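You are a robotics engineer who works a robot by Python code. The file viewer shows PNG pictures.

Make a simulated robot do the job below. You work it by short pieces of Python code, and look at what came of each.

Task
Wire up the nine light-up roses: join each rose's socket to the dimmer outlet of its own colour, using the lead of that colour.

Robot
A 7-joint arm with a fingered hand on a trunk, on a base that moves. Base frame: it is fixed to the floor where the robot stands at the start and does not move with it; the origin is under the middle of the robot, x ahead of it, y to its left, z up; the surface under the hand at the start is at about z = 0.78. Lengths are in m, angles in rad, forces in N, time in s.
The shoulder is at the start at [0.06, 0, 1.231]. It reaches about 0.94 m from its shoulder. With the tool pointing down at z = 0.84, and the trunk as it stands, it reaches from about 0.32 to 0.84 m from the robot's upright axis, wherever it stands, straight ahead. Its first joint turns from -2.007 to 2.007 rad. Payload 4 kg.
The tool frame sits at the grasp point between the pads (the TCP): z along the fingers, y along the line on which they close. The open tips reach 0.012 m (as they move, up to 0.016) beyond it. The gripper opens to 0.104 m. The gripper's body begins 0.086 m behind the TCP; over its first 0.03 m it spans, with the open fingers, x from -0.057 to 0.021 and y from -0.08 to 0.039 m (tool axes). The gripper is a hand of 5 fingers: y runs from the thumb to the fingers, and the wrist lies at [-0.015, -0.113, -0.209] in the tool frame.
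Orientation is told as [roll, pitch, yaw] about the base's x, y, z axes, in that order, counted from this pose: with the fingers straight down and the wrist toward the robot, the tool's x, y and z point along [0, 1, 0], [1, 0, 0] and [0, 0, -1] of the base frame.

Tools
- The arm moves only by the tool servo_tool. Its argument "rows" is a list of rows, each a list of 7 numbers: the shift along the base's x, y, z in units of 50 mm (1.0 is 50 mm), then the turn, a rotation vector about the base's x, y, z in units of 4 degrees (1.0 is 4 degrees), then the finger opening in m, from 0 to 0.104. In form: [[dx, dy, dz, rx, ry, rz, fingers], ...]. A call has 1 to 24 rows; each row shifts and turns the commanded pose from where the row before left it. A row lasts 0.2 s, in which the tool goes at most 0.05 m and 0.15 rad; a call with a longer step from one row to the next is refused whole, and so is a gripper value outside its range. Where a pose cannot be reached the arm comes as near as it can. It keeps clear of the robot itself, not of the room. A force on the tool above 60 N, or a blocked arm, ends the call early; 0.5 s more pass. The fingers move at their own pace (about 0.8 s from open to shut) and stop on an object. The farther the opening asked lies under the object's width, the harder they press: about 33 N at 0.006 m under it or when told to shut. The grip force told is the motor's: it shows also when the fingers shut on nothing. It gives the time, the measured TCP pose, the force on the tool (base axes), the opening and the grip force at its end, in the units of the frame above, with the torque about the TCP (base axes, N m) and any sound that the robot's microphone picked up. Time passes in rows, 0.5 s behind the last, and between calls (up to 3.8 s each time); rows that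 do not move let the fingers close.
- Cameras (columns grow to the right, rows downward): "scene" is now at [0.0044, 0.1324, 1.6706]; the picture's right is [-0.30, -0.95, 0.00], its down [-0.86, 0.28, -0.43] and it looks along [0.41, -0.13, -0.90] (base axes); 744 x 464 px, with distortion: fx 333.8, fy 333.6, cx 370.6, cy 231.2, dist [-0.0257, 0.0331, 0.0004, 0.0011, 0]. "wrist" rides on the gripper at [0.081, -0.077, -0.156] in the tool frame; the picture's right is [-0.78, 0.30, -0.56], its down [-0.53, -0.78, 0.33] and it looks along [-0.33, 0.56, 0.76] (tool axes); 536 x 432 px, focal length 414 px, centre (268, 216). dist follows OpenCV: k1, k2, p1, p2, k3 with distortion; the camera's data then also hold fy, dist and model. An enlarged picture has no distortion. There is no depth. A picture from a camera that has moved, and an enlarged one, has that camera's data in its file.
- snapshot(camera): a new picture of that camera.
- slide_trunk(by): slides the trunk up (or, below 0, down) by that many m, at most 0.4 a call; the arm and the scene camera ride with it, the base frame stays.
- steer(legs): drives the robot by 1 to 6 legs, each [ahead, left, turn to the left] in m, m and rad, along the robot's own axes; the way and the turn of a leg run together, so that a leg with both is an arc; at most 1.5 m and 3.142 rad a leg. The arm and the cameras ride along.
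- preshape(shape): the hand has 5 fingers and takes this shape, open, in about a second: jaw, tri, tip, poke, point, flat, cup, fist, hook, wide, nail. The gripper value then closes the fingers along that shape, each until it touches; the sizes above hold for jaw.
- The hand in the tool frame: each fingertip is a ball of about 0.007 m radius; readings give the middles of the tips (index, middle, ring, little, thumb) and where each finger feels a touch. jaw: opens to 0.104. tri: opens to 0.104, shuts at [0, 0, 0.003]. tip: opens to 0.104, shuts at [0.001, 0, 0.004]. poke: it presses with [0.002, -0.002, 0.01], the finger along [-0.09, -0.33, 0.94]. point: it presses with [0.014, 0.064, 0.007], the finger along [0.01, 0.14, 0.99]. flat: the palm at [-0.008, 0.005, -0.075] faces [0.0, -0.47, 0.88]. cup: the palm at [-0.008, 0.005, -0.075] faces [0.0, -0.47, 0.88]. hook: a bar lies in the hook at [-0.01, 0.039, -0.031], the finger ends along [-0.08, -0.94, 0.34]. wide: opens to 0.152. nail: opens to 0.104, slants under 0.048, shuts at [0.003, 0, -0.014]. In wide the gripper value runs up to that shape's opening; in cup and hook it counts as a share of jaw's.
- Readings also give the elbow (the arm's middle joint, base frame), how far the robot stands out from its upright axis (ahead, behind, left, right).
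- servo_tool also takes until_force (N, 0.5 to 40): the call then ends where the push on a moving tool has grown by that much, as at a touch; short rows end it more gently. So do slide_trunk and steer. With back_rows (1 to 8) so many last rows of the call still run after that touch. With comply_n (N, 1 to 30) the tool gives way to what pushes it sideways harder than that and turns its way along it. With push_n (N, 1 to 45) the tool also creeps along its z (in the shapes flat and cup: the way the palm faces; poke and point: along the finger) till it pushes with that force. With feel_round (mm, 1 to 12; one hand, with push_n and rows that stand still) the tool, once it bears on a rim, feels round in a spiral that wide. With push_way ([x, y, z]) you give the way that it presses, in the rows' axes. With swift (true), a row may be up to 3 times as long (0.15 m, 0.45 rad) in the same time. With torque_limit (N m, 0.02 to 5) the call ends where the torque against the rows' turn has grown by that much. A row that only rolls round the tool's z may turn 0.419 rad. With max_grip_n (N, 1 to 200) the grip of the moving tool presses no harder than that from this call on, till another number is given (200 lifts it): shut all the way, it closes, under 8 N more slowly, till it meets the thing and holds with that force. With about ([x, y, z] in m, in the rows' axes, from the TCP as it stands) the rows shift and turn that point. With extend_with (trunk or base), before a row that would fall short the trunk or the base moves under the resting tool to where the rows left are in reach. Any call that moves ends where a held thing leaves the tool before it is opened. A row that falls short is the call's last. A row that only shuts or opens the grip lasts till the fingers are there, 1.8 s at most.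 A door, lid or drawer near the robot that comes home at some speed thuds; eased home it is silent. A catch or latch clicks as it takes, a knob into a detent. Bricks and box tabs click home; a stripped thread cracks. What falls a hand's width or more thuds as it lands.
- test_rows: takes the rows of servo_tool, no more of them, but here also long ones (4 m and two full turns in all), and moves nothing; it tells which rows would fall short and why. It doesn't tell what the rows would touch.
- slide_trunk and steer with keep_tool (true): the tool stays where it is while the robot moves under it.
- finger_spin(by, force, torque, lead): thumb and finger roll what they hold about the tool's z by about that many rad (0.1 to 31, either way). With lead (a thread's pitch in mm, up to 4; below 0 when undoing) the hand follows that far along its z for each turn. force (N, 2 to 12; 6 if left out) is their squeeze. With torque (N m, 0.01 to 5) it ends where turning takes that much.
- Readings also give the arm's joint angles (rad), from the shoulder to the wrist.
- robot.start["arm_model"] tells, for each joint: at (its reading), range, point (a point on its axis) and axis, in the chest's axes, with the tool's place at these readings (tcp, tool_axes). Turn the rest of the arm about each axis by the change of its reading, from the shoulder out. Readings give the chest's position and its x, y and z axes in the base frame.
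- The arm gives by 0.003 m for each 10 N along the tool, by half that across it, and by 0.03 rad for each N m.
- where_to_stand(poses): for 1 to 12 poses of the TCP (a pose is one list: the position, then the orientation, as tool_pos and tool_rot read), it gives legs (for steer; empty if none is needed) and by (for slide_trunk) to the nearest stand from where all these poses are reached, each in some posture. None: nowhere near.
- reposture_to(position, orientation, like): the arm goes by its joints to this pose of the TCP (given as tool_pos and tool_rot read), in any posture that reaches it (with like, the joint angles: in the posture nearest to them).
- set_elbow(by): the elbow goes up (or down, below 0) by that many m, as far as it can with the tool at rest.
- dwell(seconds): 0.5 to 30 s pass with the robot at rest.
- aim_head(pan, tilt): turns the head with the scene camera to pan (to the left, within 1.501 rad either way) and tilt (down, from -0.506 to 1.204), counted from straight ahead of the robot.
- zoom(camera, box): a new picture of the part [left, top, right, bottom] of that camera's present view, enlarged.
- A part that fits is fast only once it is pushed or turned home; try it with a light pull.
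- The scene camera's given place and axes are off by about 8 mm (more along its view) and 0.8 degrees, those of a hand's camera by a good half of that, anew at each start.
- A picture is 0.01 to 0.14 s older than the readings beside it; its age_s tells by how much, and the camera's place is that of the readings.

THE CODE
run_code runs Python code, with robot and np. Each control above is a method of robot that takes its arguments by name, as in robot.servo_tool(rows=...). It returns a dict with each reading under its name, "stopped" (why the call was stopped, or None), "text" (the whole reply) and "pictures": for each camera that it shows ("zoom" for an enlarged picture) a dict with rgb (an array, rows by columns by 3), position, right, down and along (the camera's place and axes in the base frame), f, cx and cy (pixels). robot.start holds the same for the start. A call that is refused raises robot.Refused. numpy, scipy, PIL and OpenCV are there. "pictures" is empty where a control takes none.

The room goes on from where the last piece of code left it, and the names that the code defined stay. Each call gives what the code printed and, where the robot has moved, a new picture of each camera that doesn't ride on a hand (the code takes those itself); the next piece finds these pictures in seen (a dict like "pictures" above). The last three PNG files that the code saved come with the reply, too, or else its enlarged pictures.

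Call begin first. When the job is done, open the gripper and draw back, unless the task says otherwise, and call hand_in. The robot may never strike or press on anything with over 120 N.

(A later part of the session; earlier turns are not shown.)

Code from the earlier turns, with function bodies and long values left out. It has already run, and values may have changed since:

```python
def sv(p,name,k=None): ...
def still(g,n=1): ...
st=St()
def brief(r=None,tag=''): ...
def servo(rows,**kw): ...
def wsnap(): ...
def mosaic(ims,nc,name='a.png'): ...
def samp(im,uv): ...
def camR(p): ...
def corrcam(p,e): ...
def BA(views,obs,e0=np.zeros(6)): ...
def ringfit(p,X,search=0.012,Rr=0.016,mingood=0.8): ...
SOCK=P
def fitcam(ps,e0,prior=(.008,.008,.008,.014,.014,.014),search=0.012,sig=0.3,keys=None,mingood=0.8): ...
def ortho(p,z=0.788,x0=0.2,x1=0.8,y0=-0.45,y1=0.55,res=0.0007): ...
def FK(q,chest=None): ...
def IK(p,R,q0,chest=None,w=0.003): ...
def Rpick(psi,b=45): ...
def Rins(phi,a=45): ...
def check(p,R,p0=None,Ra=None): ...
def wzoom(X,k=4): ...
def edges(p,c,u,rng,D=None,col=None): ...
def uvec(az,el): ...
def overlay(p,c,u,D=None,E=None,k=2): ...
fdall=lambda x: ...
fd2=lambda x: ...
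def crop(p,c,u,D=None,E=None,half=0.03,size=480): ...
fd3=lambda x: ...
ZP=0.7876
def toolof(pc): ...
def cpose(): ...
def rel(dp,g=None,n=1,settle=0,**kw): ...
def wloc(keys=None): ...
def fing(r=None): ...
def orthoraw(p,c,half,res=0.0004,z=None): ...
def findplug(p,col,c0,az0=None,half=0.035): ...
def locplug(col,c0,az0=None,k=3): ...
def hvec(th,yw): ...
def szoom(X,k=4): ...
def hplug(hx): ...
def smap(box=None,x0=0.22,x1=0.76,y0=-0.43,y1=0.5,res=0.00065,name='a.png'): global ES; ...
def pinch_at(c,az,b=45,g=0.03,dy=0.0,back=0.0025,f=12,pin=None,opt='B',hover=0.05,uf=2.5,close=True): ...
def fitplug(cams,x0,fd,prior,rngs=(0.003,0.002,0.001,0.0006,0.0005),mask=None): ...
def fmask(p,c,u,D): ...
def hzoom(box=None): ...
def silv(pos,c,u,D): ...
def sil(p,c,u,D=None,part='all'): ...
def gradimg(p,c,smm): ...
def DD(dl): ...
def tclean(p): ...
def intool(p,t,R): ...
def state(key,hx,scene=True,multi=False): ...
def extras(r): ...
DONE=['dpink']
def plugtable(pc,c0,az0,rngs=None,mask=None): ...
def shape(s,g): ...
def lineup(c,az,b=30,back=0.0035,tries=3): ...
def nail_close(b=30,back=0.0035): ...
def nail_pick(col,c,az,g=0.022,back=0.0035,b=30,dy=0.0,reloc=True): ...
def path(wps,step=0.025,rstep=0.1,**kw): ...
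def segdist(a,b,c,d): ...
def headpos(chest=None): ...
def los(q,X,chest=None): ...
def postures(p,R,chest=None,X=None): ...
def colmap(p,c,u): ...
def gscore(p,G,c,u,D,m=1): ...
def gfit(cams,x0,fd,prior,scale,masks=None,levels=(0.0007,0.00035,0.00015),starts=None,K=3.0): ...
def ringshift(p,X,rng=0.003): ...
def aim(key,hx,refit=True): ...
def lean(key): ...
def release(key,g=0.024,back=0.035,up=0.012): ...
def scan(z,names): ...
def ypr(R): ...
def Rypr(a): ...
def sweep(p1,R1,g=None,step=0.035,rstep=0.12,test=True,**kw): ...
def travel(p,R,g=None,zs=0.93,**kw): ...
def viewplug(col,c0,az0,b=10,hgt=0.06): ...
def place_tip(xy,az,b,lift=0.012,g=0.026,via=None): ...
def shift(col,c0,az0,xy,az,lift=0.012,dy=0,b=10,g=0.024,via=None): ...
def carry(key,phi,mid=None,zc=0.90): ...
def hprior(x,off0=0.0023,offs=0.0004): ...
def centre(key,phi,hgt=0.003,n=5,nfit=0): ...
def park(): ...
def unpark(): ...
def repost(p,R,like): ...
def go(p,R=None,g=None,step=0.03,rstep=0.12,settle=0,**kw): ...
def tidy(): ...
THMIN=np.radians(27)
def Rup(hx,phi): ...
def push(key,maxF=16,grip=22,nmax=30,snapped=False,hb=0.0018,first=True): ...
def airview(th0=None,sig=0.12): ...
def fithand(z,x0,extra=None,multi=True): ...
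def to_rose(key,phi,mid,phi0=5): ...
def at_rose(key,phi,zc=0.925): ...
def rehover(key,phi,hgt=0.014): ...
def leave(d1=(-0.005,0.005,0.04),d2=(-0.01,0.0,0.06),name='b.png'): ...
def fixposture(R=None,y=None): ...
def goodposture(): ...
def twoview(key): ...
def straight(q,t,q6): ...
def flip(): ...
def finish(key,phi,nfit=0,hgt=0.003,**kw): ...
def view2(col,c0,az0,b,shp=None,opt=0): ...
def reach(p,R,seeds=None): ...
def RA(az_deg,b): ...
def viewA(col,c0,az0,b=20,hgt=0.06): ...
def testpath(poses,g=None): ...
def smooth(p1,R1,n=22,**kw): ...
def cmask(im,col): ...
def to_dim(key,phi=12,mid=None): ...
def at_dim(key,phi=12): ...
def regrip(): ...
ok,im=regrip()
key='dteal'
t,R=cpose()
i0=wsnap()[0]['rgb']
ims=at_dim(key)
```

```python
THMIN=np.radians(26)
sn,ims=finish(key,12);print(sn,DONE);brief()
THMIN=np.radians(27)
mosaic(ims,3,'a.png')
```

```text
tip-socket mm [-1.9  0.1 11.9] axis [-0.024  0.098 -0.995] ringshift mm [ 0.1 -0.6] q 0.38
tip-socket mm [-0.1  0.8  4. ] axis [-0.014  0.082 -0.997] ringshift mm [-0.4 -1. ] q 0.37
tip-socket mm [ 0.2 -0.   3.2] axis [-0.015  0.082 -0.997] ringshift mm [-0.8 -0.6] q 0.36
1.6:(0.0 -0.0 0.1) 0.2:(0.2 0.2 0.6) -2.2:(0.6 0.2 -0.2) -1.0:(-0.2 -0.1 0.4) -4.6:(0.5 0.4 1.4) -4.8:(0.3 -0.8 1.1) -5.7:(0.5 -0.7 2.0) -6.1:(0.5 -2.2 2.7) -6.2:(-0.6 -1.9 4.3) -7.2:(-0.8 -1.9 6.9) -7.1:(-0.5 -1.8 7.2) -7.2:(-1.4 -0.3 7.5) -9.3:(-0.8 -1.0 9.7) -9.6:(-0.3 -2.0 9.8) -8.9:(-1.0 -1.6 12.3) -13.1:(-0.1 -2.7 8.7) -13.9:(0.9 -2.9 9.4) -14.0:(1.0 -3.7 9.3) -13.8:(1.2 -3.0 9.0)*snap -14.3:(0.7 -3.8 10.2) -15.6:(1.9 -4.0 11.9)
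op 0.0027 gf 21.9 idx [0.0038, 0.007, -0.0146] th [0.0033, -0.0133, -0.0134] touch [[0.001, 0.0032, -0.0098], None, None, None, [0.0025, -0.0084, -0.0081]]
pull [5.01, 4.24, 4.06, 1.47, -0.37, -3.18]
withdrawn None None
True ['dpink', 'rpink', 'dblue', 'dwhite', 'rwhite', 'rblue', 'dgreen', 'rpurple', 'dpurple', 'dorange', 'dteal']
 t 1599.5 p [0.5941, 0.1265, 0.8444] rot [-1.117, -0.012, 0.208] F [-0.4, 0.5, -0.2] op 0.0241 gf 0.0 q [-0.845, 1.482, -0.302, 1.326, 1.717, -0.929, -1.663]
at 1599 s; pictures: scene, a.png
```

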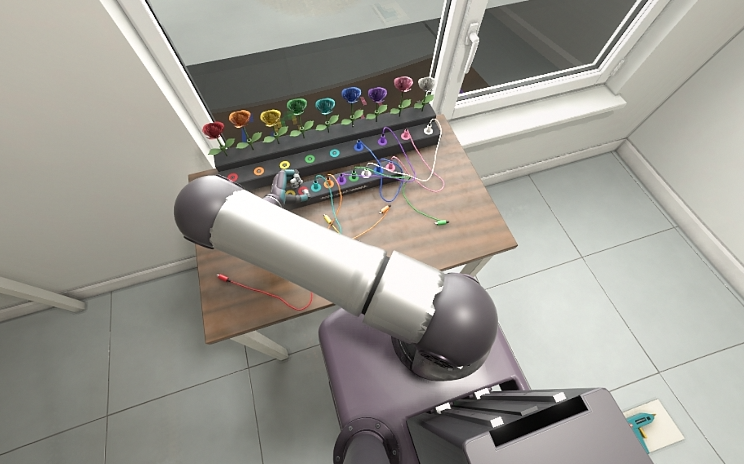

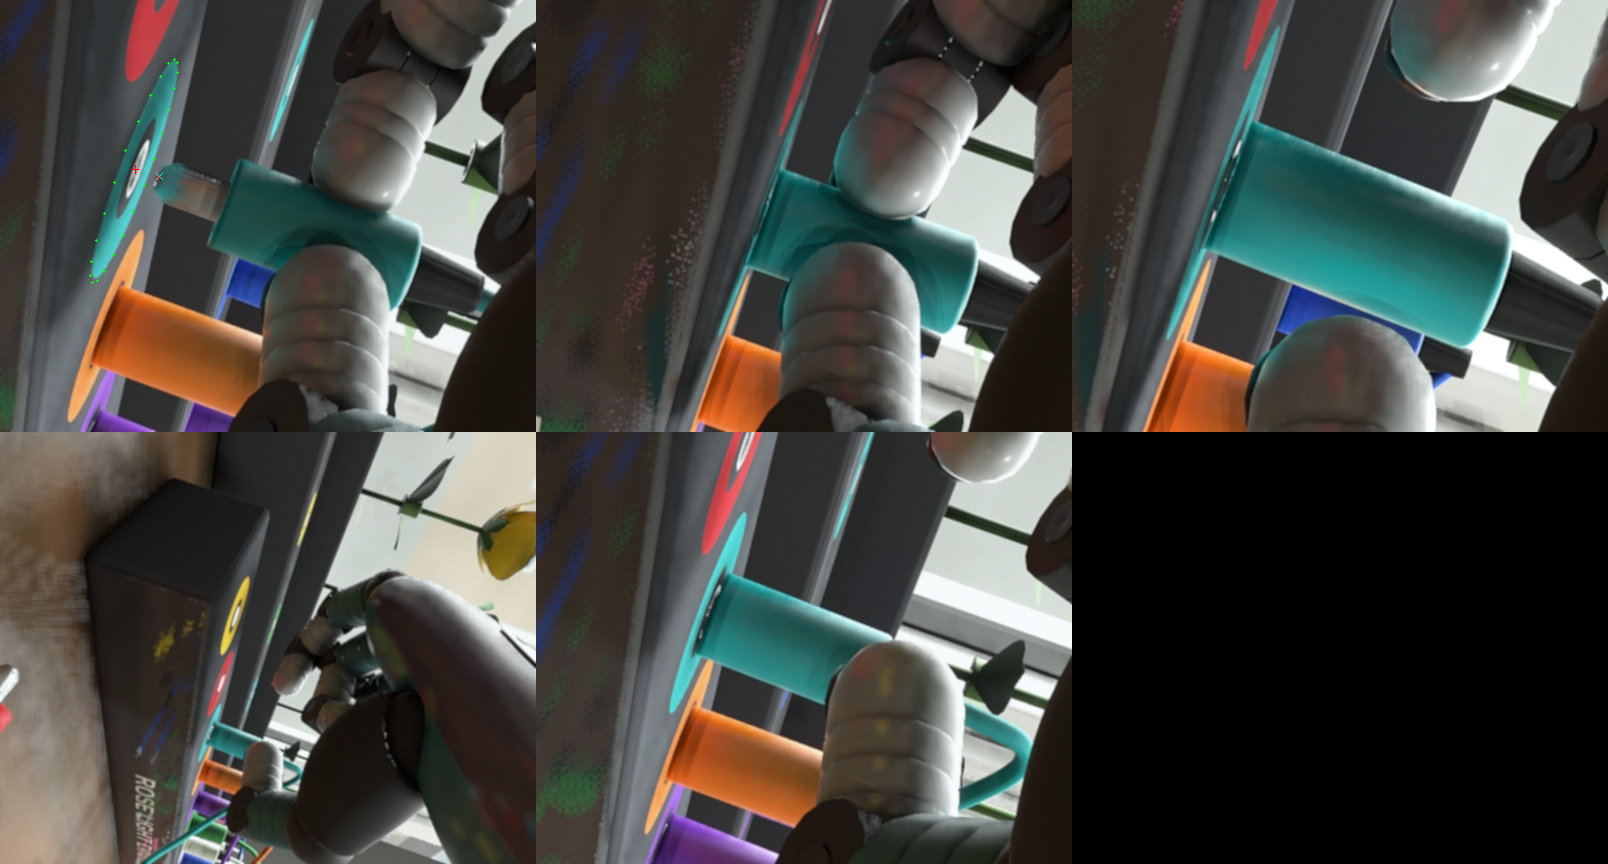

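```python
if leave(): 
    sweep([0.5,0.14,1.0],Rins(0,20));goodposture()
    park(); smap();brief();sv(szoom([0.40,0.17,0.79],4),'c.png',1.8)
```

```text
None None
None None
 t 1615.6 p [0.2189, -0.4481, 1.0013] rot [0.005, 0.003, -0.701] F [-0.22, 0.28, 0.13] op 0.0241 gf 0.2 q [1.644, 0.668, 0.283, 1.951, 1.351, 0.264, -2.042]
at 1616 s; pictures: scene, b.png, a.png, c.png
```

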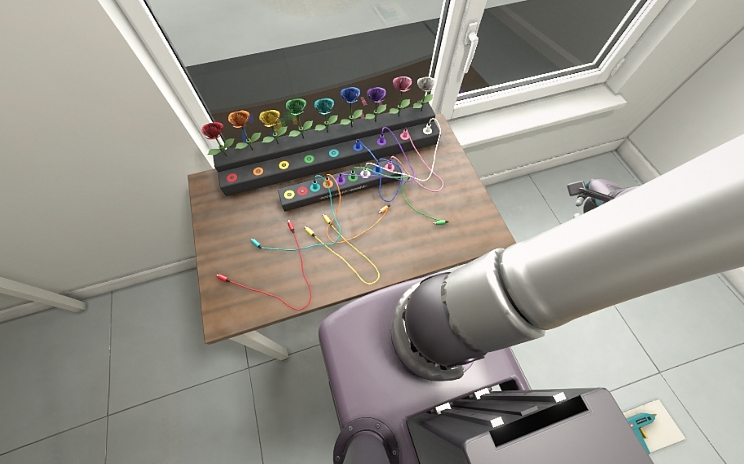

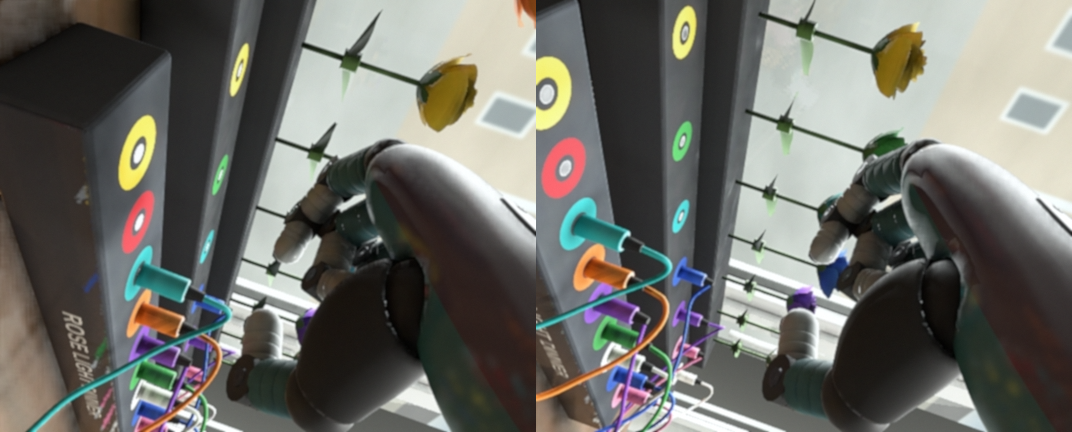

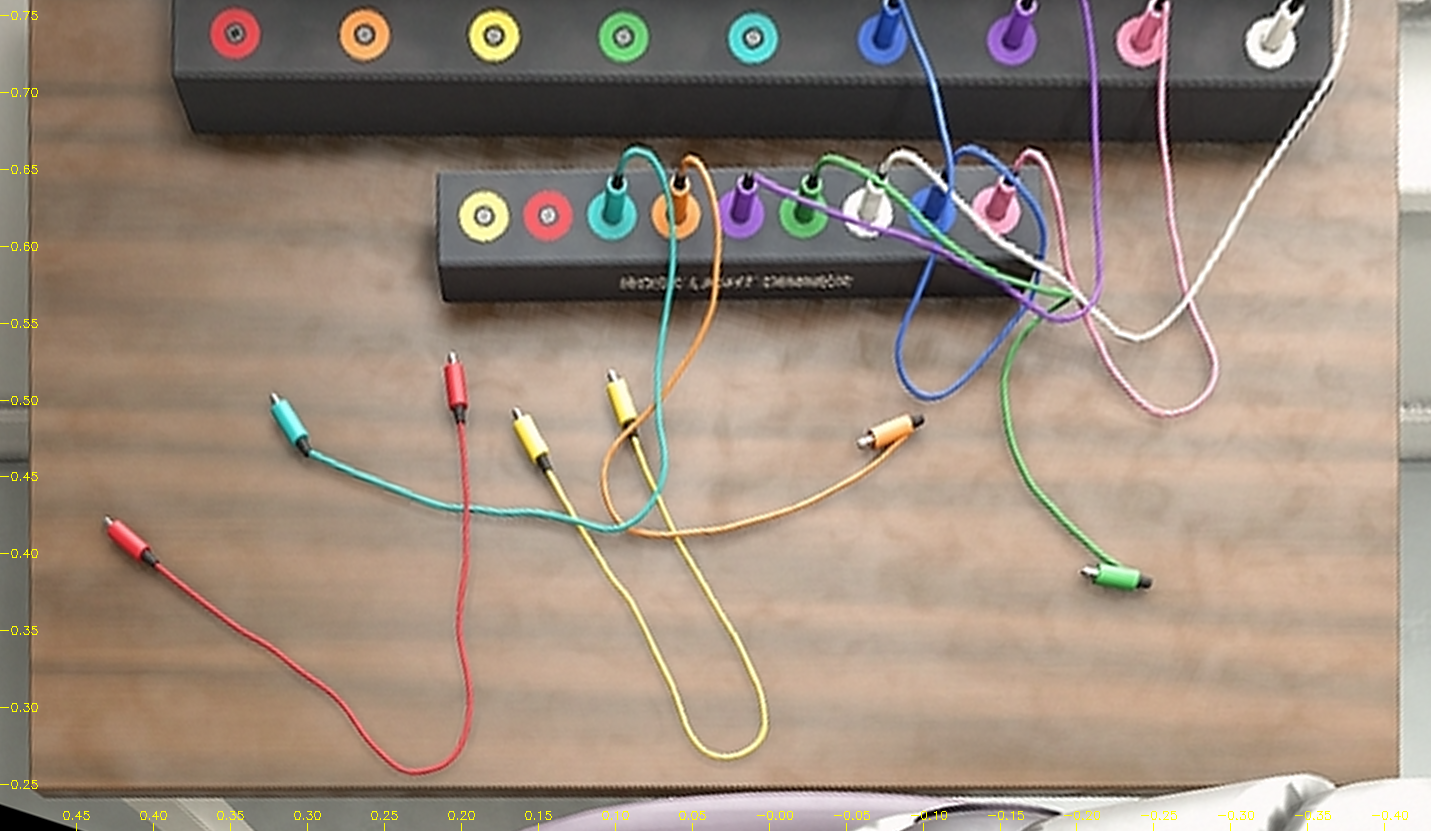

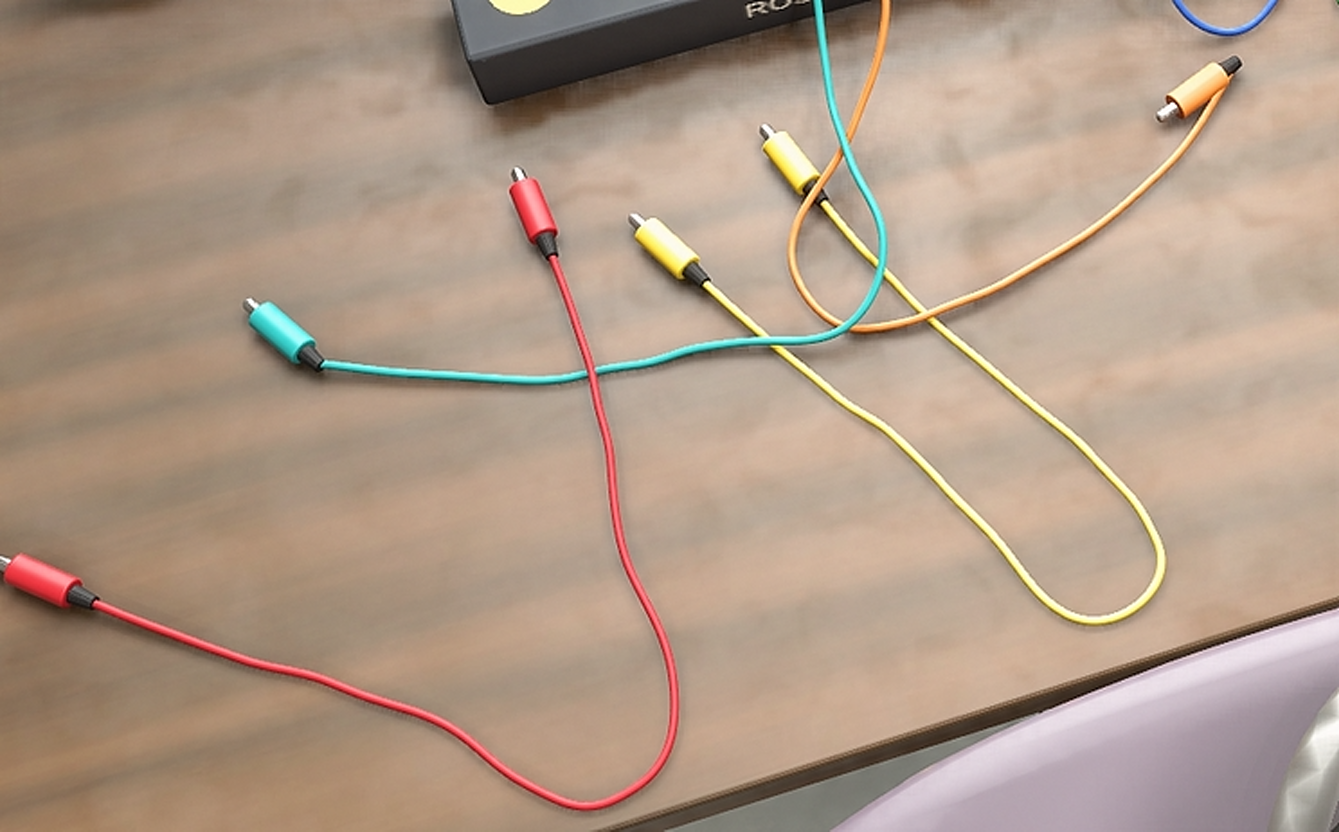

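```python
unpark();goodposture()
c,az,im=view2('red',[0.51,0.203],5,10,'tip')
if c is not None and st.r['joint angles'][5]<0:
    ok=pinch_at(c,az,b=10,g=0.022,hover=0.03,f=7,back=0.0)
    i1=hzoom()['rgb']
    if ok and st.r.get('touch'):
        ok=place_tip([0.415,0.338],np.radians(50),10,lift=0.045,via=[[0.47,0.28]])
    mosaic([im,i1,wsnap()[0]['rgb']],3,'a.png');print(ok);brief()
    sweep([0.42,0.33,0.9],cpose()[1])
    c,az,im=view2('teal',[0.485,0.312],35,30,'nail')
    mosaic([im,wsnap()[0]['rgb']],2,'b.png')
```

```text
t 1623.3 p [0.439, -0.2019, 1.0207] rot [-0.002, 0.001, -0.527] F [0.5, 0.0, 0.7] op 0.0241 gf 0.1 q [0.466, 0.476, -0.065, 2.204, -0.11, -0.183, 0.127] 
plug red [0.5071 0.2038 0.7876] az 7.2 inl 43.6 seed [0.507 0.203] 6.8 area 331 rings 3
 t 1638.9 p [0.4415, 0.2172, 1.0206] rot [0.169, 0.005, -1.482] F [-0.2, 0.1, 0.4] op 0.0411 gf 0.0 q [-0.627, 0.75, 0.218, 1.728, 2.358, -1.19, -0.291] 
plug red [0.5072 0.2039 0.7876] az 7.2 inl 43.7 seed [0.507 0.203] 7.4 area 327 rings 3
elbow up [-0.634, 1.187, 0.127, 1.494, 2.204, -0.997, -0.194] -> [-0.634, 1.187, 0.127, 1.494, 2.204, -0.997, -0.194]
 t 1641.4 p [0.4864, 0.2142, 0.8475] rot [0.175, -0.006, -1.449] F [-0.6, -0.3, -0.3] op 0.0411 gf 0.2 q [-0.634, 1.187, 0.127, 1.494, 2.204, -0.997, -0.194] 
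down at [0.3732 1.1689 2.1154] ['dyellow', 'dred']
op 0.0206 gf 0.0 idx [0.0001, 0.0181, 0.004] th [0.0001, -0.0192, 0.0031] touch None
op 0.0063 gf 7.4 idx [0.001, 0.0092, 0.0038] th [-0.0004, -0.0123, 0.0028] touch [[0.0011, 0.0048, 0.0046], None, None, None, [0.0002, -0.0075, 0.0041]]
op 0.0062 gf 6.5 idx [0.001, 0.0092, 0.0038] th [-0.0007, -0.0122, 0.0029] touch [[0.002, 0.0049, 0.0053], None, None, None, [0.0003, -0.0073, 0.0051]]
True
 t 1660.4 p [0.4149, 0.3363, 0.8327] rot [0.183, -0.003, -0.699] F [0.2, -0.3, 0.2] op 0.0248 gf 0.1 q [-0.923, 1.173, 0.101, 1.644, 1.784, -0.777, -0.194] 
plug teal [0.4837 0.312  0.7876] az 32.5 inl 56.2 seed [0.485  0.3115] 32.5 area 318 rings 6
 t 1667.6 p [0.4617, 0.3121, 0.847] rot [0.514, 0.002, -0.953] F [-0.05, -0.11, 0.2] op 0.0408 gf 0.1 q [-0.976, 1.183, -0.031, 1.705, 1.597, -0.744, 0.401]
at 1669 s; pictures: scene, a.png, b.png
```

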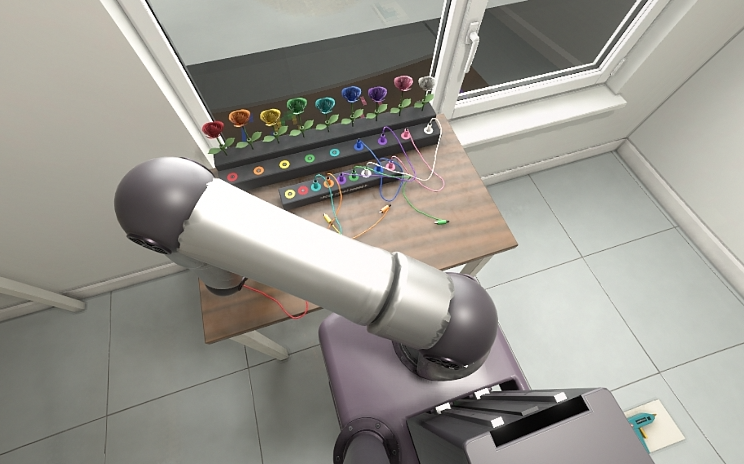

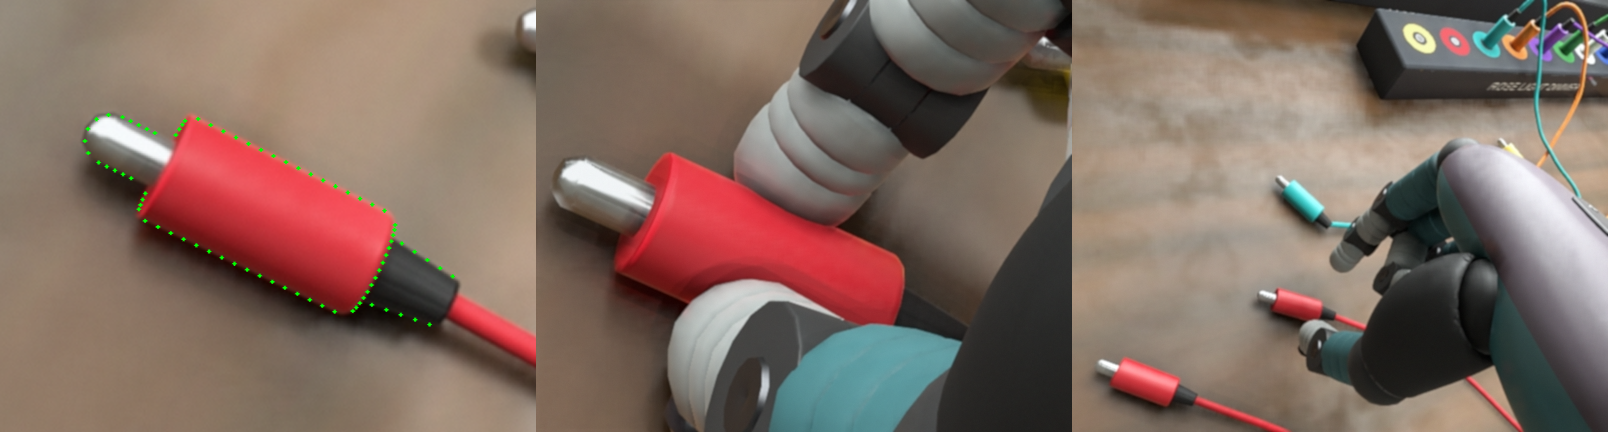

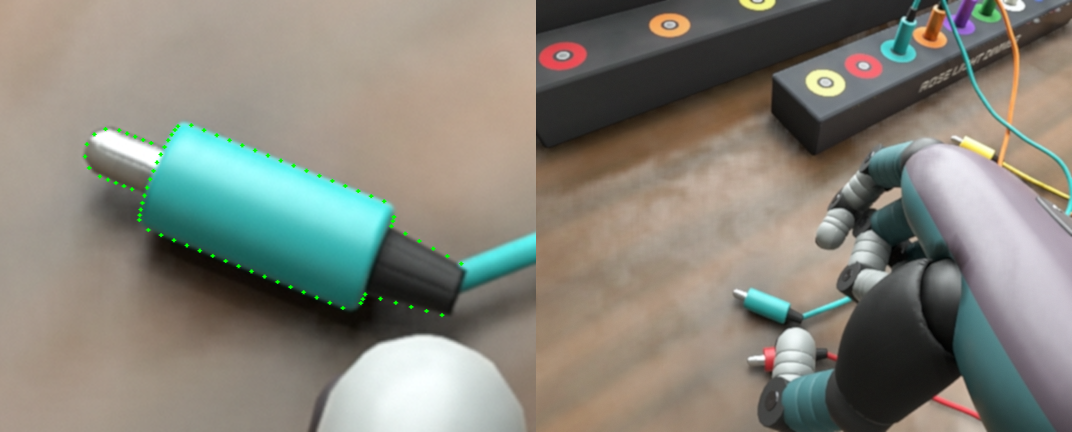

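```python
def pick2(col,c,az):
    st.thsig=0.02
    ok,ims=nail_pick(col,c,az,reloc=False,g=0.021,back=0.003)
    if ok and st.r['finger_force']<9:
        print('weak grip, again');ok,im=regrip();ims[-1]=im
    print(ok);brief();return ok,ims
ok,ims=pick2('teal',c,az)
mosaic(ims+[wsnap()[0]['rgb']],3,'a.png')
```

```text
down at [-0.632   0.8936  9.9003] ['dyellow']
op 0.0219 gf 0.0 idx [0.0036, 0.0179, -0.0139] th [0.003, -0.0189, -0.0159] touch [None, None, None, None, [-0.0048, -0.0244, -0.0122]]
False
 t 1677.2 p [0.4857, 0.3124, 0.7831] rot [0.527, 0.008, -1.006] F [0.1, 0.2, 0.9] op 0.0219 gf 0.0 q [-0.949, 1.372, -0.044, 1.513, 1.618, -0.738, 0.414] STOP stopped in row 4: the force on the tool changed by as much as was asked; the commanded pose now lies on the row's line, as far along as the tool got
at 1677 s; pictures: scene, a.png
```

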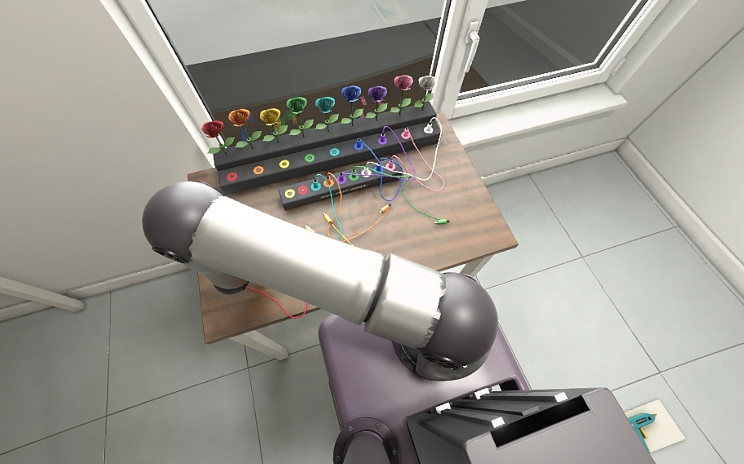

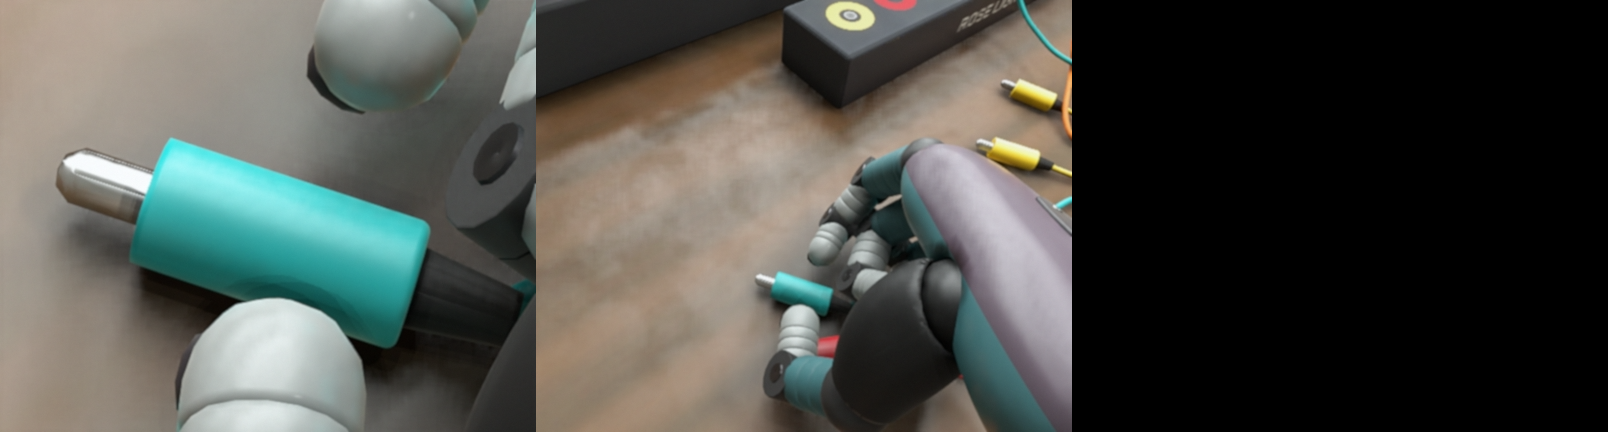

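```python
rel([0,0,0.06],n=4)
c,az,im=view2('teal',[0.484,0.312],32,10,'tip')
c2,az2,im2=locplug('red',[0.445,0.335,ZP],np.radians(50))
mosaic([im,im2,wsnap()[0]['rgb']],3,'a.png')
```

```text
plug teal [0.4838 0.3118 0.7876] az 32.4 inl 60.7 seed [0.4843 0.3103] 33.6 area 291 rings 3
elbow up [-0.778, 1.183, 0.185, 1.494, 2.002, -0.955, -0.288] -> [-0.778, 1.183, 0.185, 1.494, 2.002, -0.955, -0.286]
 t 1683.7 p [0.4603, 0.3147, 0.8478] rot [0.171, -0.002, -1.014] F [-0.4, -0.4, 0.5] op 0.0415 gf 0.0 q [-0.778, 1.183, 0.185, 1.494, 2.002, -0.955, -0.286] 
plug red [0.4564 0.3171 0.7876] az 61.2 inl 42.2 seed [0.4573 0.3162] 67.6 area 279 rings 3
at 1684 s; pictures: scene, a.png
```

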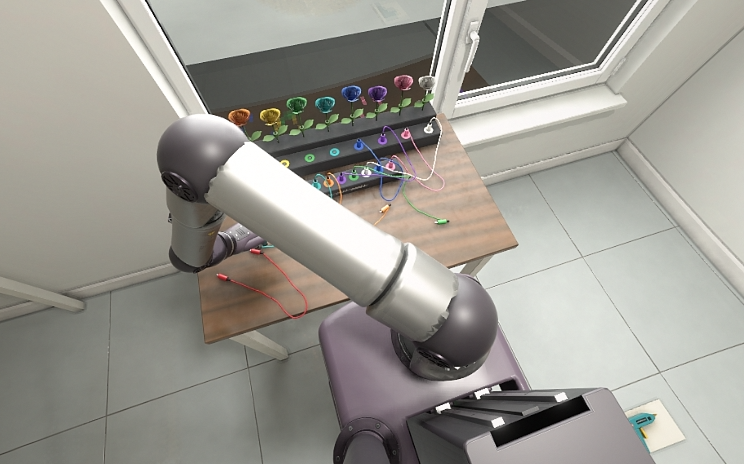

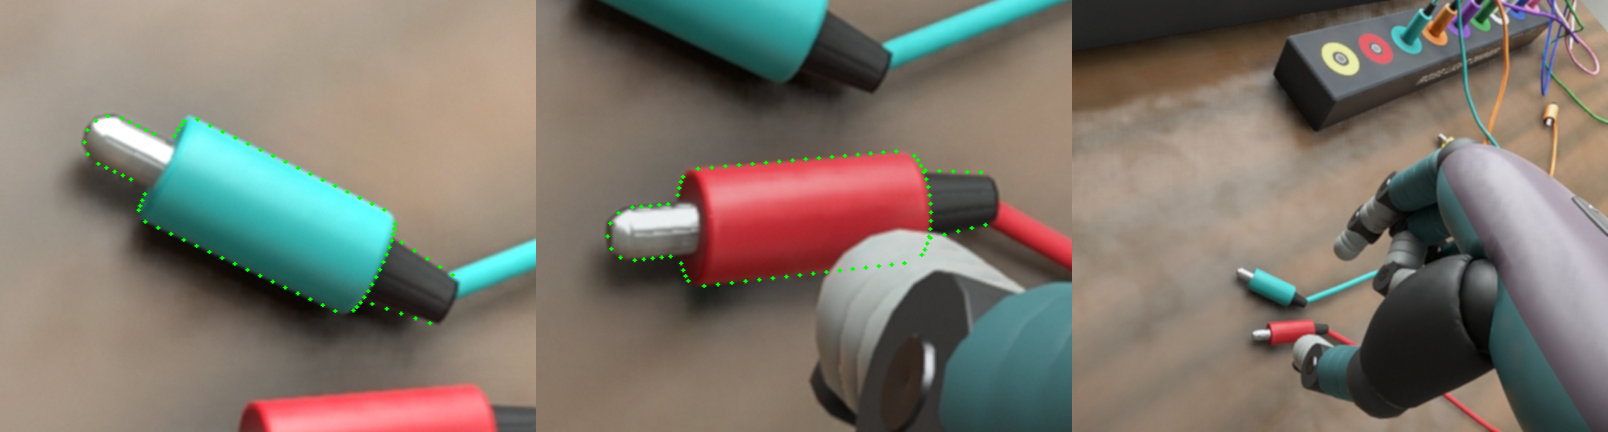

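```python
ok=pinch_at(c,az,b=10,g=0.02,hover=0.03,f=7,back=-0.004,dy=-0.001)
i1=hzoom()['rgb']
if ok and st.r.get('touch'):
    ok=place_tip([0.515,0.255],np.radians(62),10,lift=0.012)
    i2=wsnap()[0]['rgb']
    c,az,im=view2('teal',[0.512,0.252],62,30,'nail')
    mosaic([i1,i2,im,wsnap()[0]['rgb']],2,'a.png')
else: mosaic([i1,wsnap()[0]['rgb']],2,'a.png')
```

```text
down at [-0.0662  1.5772  2.9006] ['dyellow', 'dred']
op 0.0194 gf 0.0 idx [0.0013, 0.0173, 0.0055] th [0.0001, -0.0177, 0.0028] touch None
op 0.006 gf 6.8 idx [0.0013, 0.0083, 0.0035] th [-0.0001, -0.0137, 0.0035] touch [[0.0017, 0.0039, 0.0056], None, None, None, [0.0009, -0.0082, 0.0048]]
op 0.0061 gf 7.7 idx [0.0013, 0.0083, 0.0035] th [0.0009, -0.0131, 0.003] touch [[0.0014, 0.0041, 0.005], None, None, None, [0.0006, -0.0078, 0.005]]
plug teal [0.513  0.2516 0.7876] az 61.2 inl 58.1 seed [0.5145 0.2516] 62.3 area 316 rings 7
 t 1703.2 p [0.4906, 0.2402, 0.8464] rot [0.522, 0.002, -0.49] F [-0.71, 0.04, 0.03] op 0.0407 gf 0.1 q [-0.518, 1.145, 0.091, 1.96, 0.545, -0.813, 0.641]
at 1703 s; pictures: scene, a.png
```

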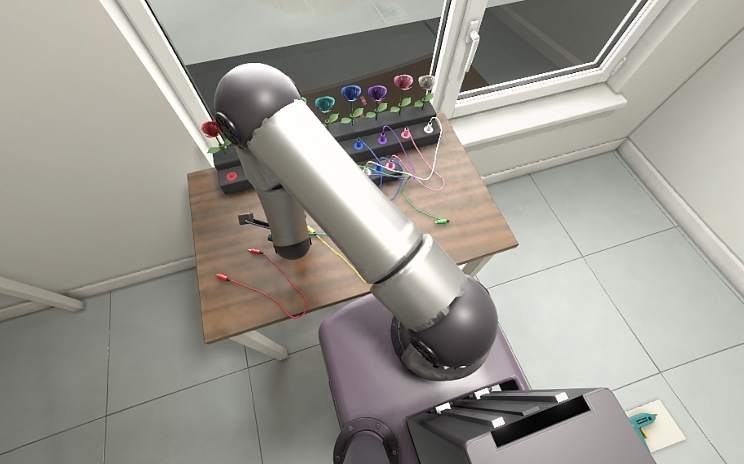

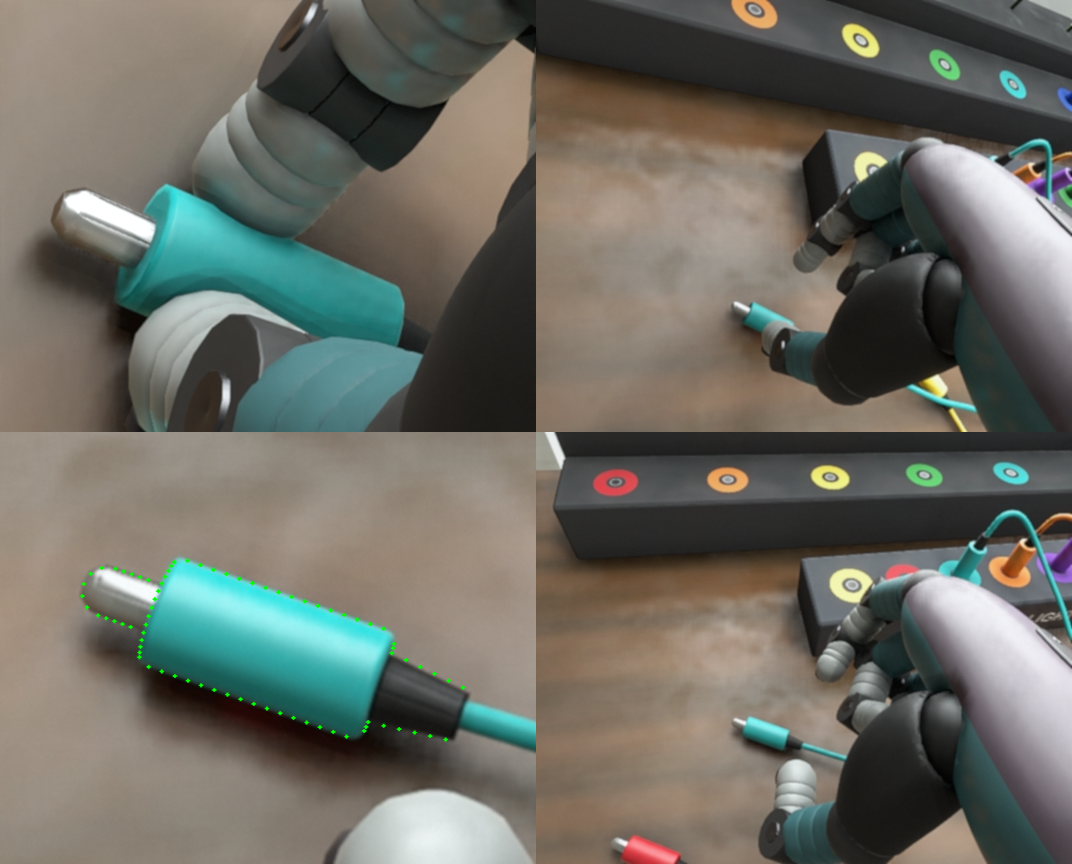

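```python
ok,ims=pick2('teal',c,az)
mosaic(ims+[wsnap()[0]['rgb']],3,'a.png')
```

```text
down at [-1.214   0.5405  1.0582] ['dyellow', 'dred']
op 0.0216 gf 0.1 idx [0.0031, 0.0175, -0.0138] th [0.0017, -0.0189, -0.0144] touch None
lineup: along 0.3 left -1.4 yaw -2.8 score 68.5
op 0.0061 gf 12.1 idx [0.0039, 0.0082, -0.0132] th [0.0033, -0.0129, -0.0147] touch [[0.004, 0.0041, -0.0128], None, None, None, [0.0032, -0.0087, -0.0141]]
inhand c [  5.1  -1.5 -10.6] th 29.5 yw -2.1 dl 0.07 tip [24.4 -2.3  0.3] score 43.7 prior [ 0.4 -0.4 -0.4 -0.4  0.4]
True
 t 1712.2 p [0.5139, 0.2526, 0.7959] rot [0.527, -0.002, -0.497] F [-0.6, -0.2, 0.4] op 0.0061 gf 12.1 q [-0.513, 1.304, 0.087, 1.784, 0.539, -0.803, 0.628]
at 1712 s; pictures: scene, a.png
```

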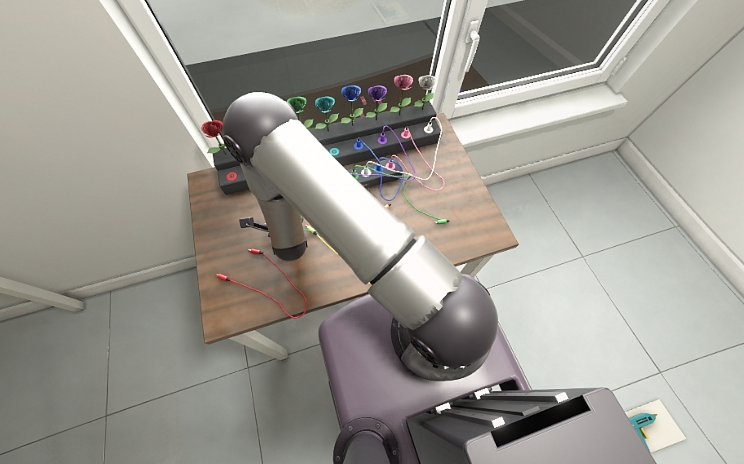

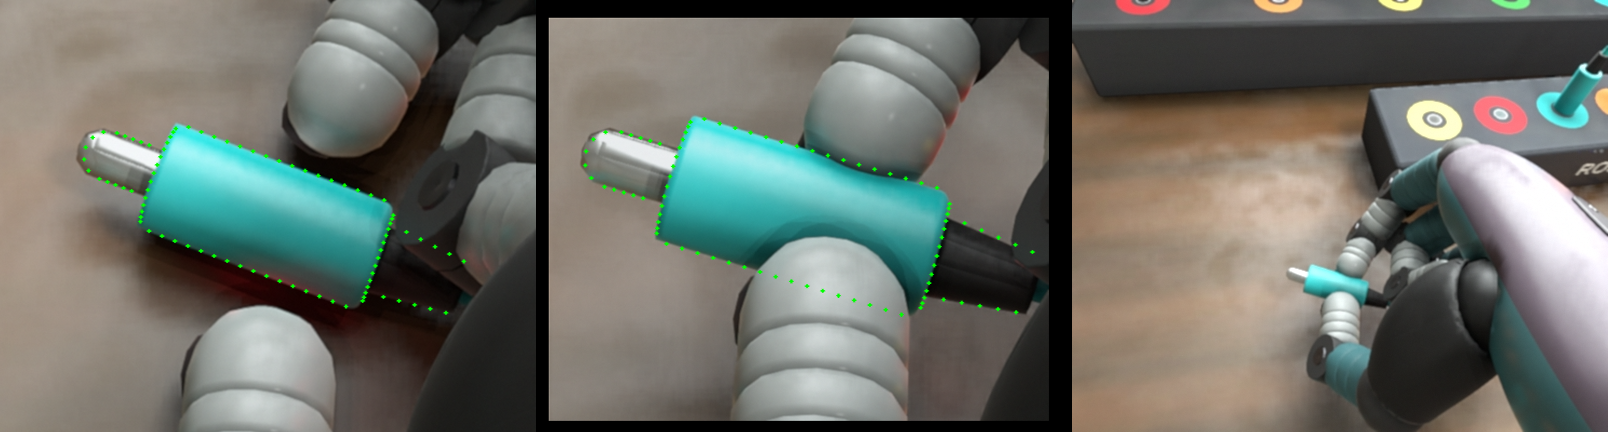

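```python
key='rteal'
t,R=cpose();sweep([0.49,0.24,0.90],R,step=0.02)
sweep([0.45,0.10,0.99],Rpick(70,20),step=0.02)
sweep([0.46,-0.02,0.99],Rins(0,20),step=0.02);brief();tidy()
i0=wsnap()[0]['rgb']
sweep([0.54,-0.01,0.96],Rins(10,60),step=0.02,rstep=0.1);tidy();servo(still(0,1));fing();brief()
ims=airview()
mosaic([i0,wsnap()[0]['rgb']]+ims,2,'a.png');sv(szoom([0.55,0.02,0.85],3),'b.png',1.5)
```

```text
t 1719.1 p [0.4601, -0.0219, 0.991] rot [-0.343, 0.003, 0.0] F [-0.6, -0.9, 0.2] op 0.006 gf 12.4 q [-0.67, 0.635, -0.606, 2.29, 0.311, -0.29, -0.173] 
elbow up [-1.328, 1.6, -1.115, 1.95, 0.777, 0.0, -0.222] -> [-1.325, 1.597, -1.112, 1.95, 0.794, -0.005, -0.243]
op 0.0061 gf 12.1 idx [0.0039, 0.0082, -0.0144] th [0.0033, -0.0129, -0.0147] touch [[0.0036, 0.0037, -0.0122], None, None, None, [0.0023, -0.0083, -0.0128]]
 t 1724.6 p [0.5402, -0.0091, 0.9581] rot [-1.044, -0.007, 0.181] F [0.17, 0.22, -0.19] op 0.0061 gf 12.1 q [-1.325, 1.597, -1.112, 1.95, 0.794, -0.005, -0.243] 
inhand c [  6.   -2.1 -10.9] th 24.0 yw -2.9 dl -0.18 tip [26.3 -3.2 -1.9] score 47.7 prior [-0.4  0.1 -0.5 -0.8 -1.2]
rings 4 10
at 1725 s; pictures: scene, a.png, b.png
```

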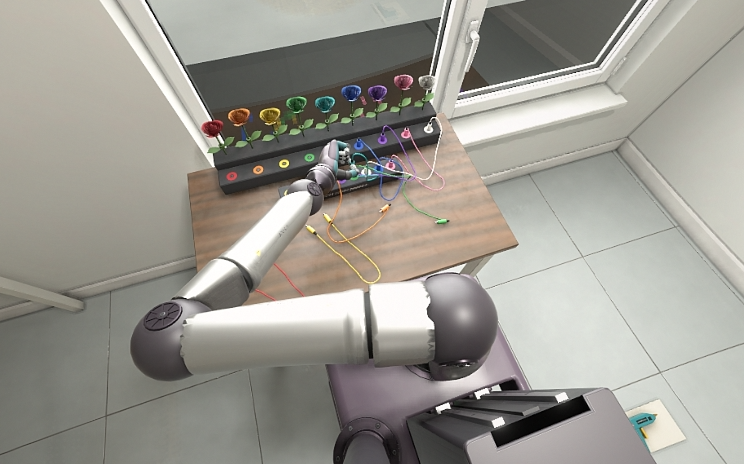

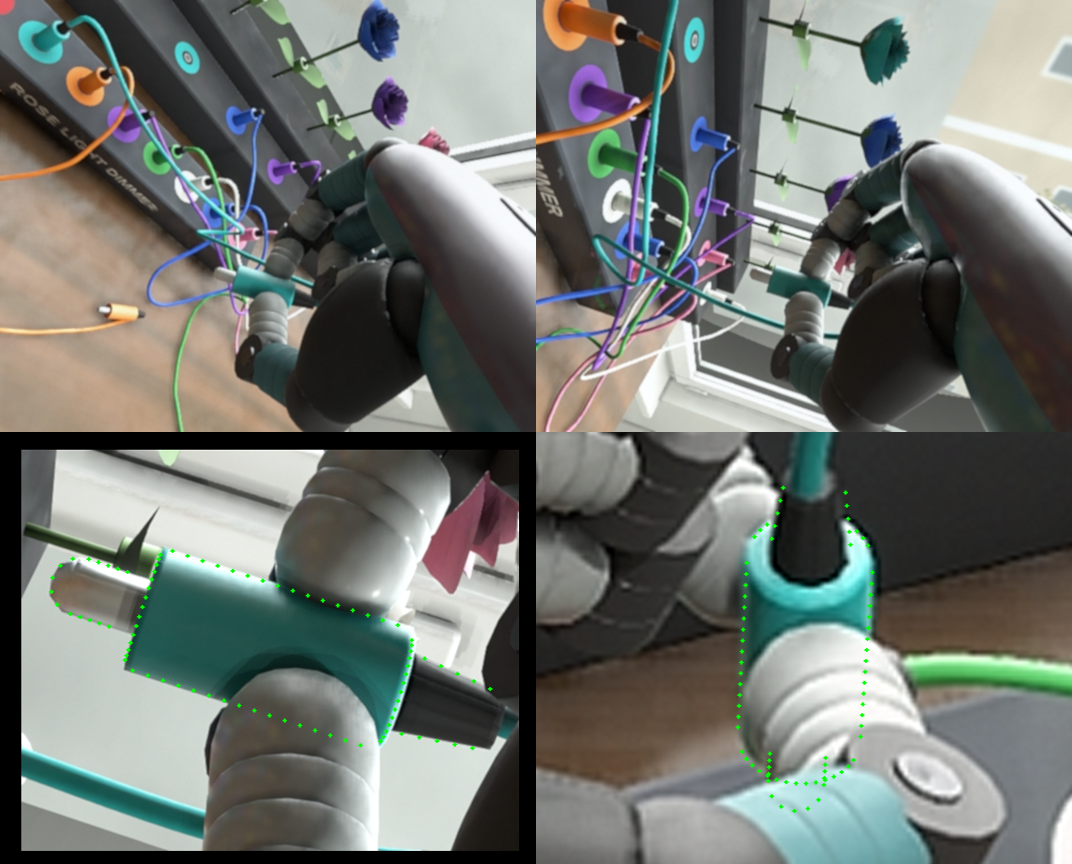

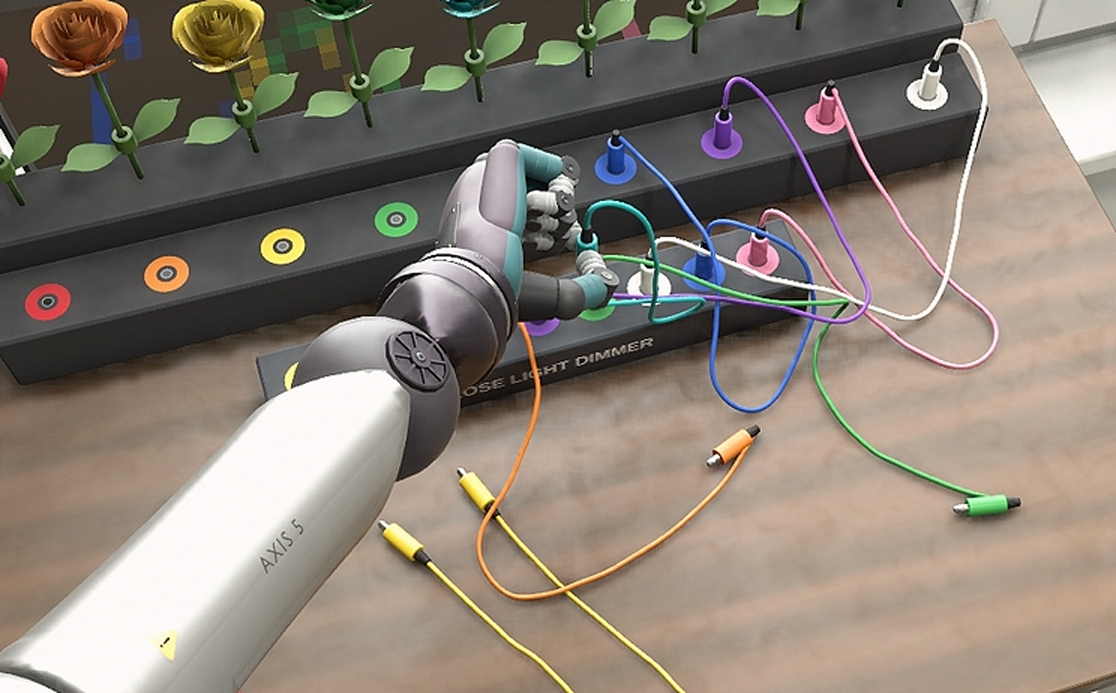

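```python
sweep([0.62,SOCK[key][1],0.96],Rins(45,60),step=0.02,rstep=0.08);brief();tidy()
ims=at_rose(key,73,zc=0.96)
mosaic(ims,3,'a.png')
```

```text
t 1726.7 p [0.6194, 0.0151, 0.9573] rot [-1.053, 0.003, 0.783] F [0.5, 0.4, -0.8] op 0.0061 gf 12.8 q [-0.941, 1.351, -0.894, 1.958, 0.15, -0.791, -0.276] 
op 0.0061 gf 11.8 idx [0.0039, 0.0082, -0.0144] th [0.0033, -0.0129, -0.0147] touch [[0.0026, 0.0039, -0.0107], None, None, None, [0.0035, -0.0079, -0.0119]]
 t 1735.5 p [0.7102, 0.0144, 0.8645] rot [-1.099, -0.049, 1.279] F [-0.24, -0.14, -0.45] op 0.0061 gf 11.8 q [-0.518, 1.658, -0.846, 1.48, -0.133, -1.248, -0.339] 
inhand c [  5.8  -2.3 -11.3] th 22.5 yw -2.6 dl 0.06 tip [26.3 -3.3 -2.8] score 33.6 prior [-0.7 -0.3 -0.5 -0.9  0.4]
tip-socket mm [-1.9  0.5 10.2] axis [-0.074  0.024 -0.997] ringshift mm [ 0.7 -1. ] q 0.37
at 1736 s; pictures: scene, a.png
```

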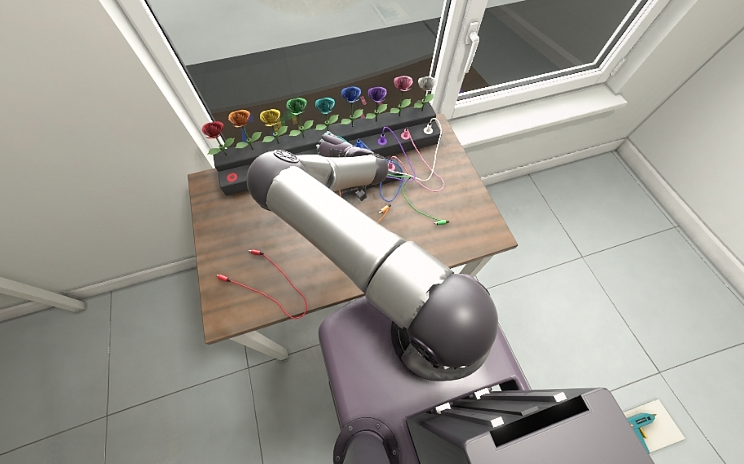

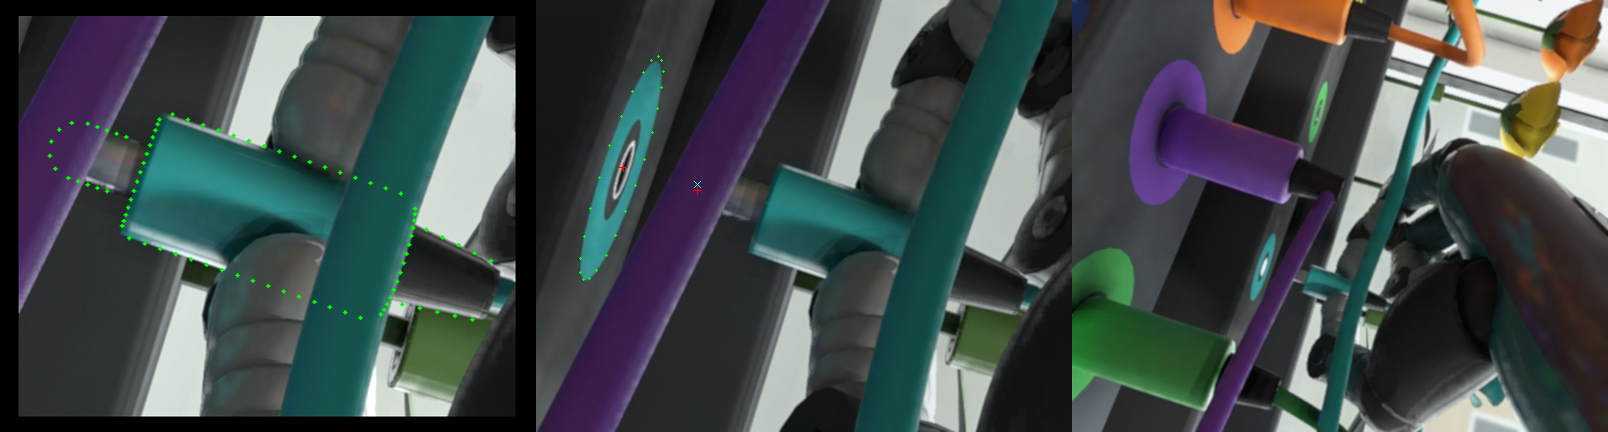

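```python
sn,ims=finish(key,73,hgt=0.004,back=0.025,up=0.025);print(sn,DONE);brief()
mosaic(ims,3,'a.png')
```

```text
tip-socket mm [-1.9  0.5 10.2] axis [-0.074  0.024 -0.997] ringshift mm [ 0.7 -1. ] q 0.37
tip-socket mm [-0.6 -0.1  5.4] axis [-0.072  0.025 -0.997] ringshift mm [ 1. -0.] q 0.37
-2.2:(-0.3 0.1 -0.2) -2.3:(-0.6 0.2 -0.5) -4.5:(0.5 -0.6 0.6) -5.0:(1.0 -0.4 1.1) -5.4:(0.2 -0.3 2.4) -5.0:(-1.0 -0.4 3.5) -5.6:(-1.5 -0.4 4.3) -6.9:(-1.6 -0.4 5.2) -7.3:(-1.4 -0.9 6.7) -7.4:(-1.7 -0.3 7.3) -9.1:(-1.5 1.1 8.5) -9.5:(-0.7 -0.4 9.1) -9.0:(-1.2 0.5 10.9) -13.4:(-1.0 -1.2 8.0)*snap -13.7:(-1.0 -0.6 8.1) -13.4:(-1.0 -0.2 9.4) -13.5:(-0.9 0.0 10.3) -13.7:(-1.8 -0.6 12.1)
op 0.0047 gf 22.3 idx [0.0047, 0.0075, -0.0126] th [0.0024, -0.0122, -0.0155] touch [[0.0033, 0.0033, -0.0099], None, None, None, [0.0025, -0.007, -0.0096]]
pull [7.12, 4.02, 1.8, 0.48, -1.27, -3.26]
withdrawn None None
True ['dpink', 'rpink', 'dblue', 'dwhite', 'rwhite', 'rblue', 'dgreen', 'rpurple', 'dpurple', 'dorange', 'dteal', 'rteal']
 t 1760.3 p [0.6846, 0.0217, 0.8696] rot [-1.1, -0.047, 1.279] F [0.7, 1.0, 0.9] op 0.0243 gf 0.0 q [-0.571, 1.621, -0.836, 1.599, -0.122, -1.304, -0.354]
at 1760 s; pictures: scene, a.png
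```

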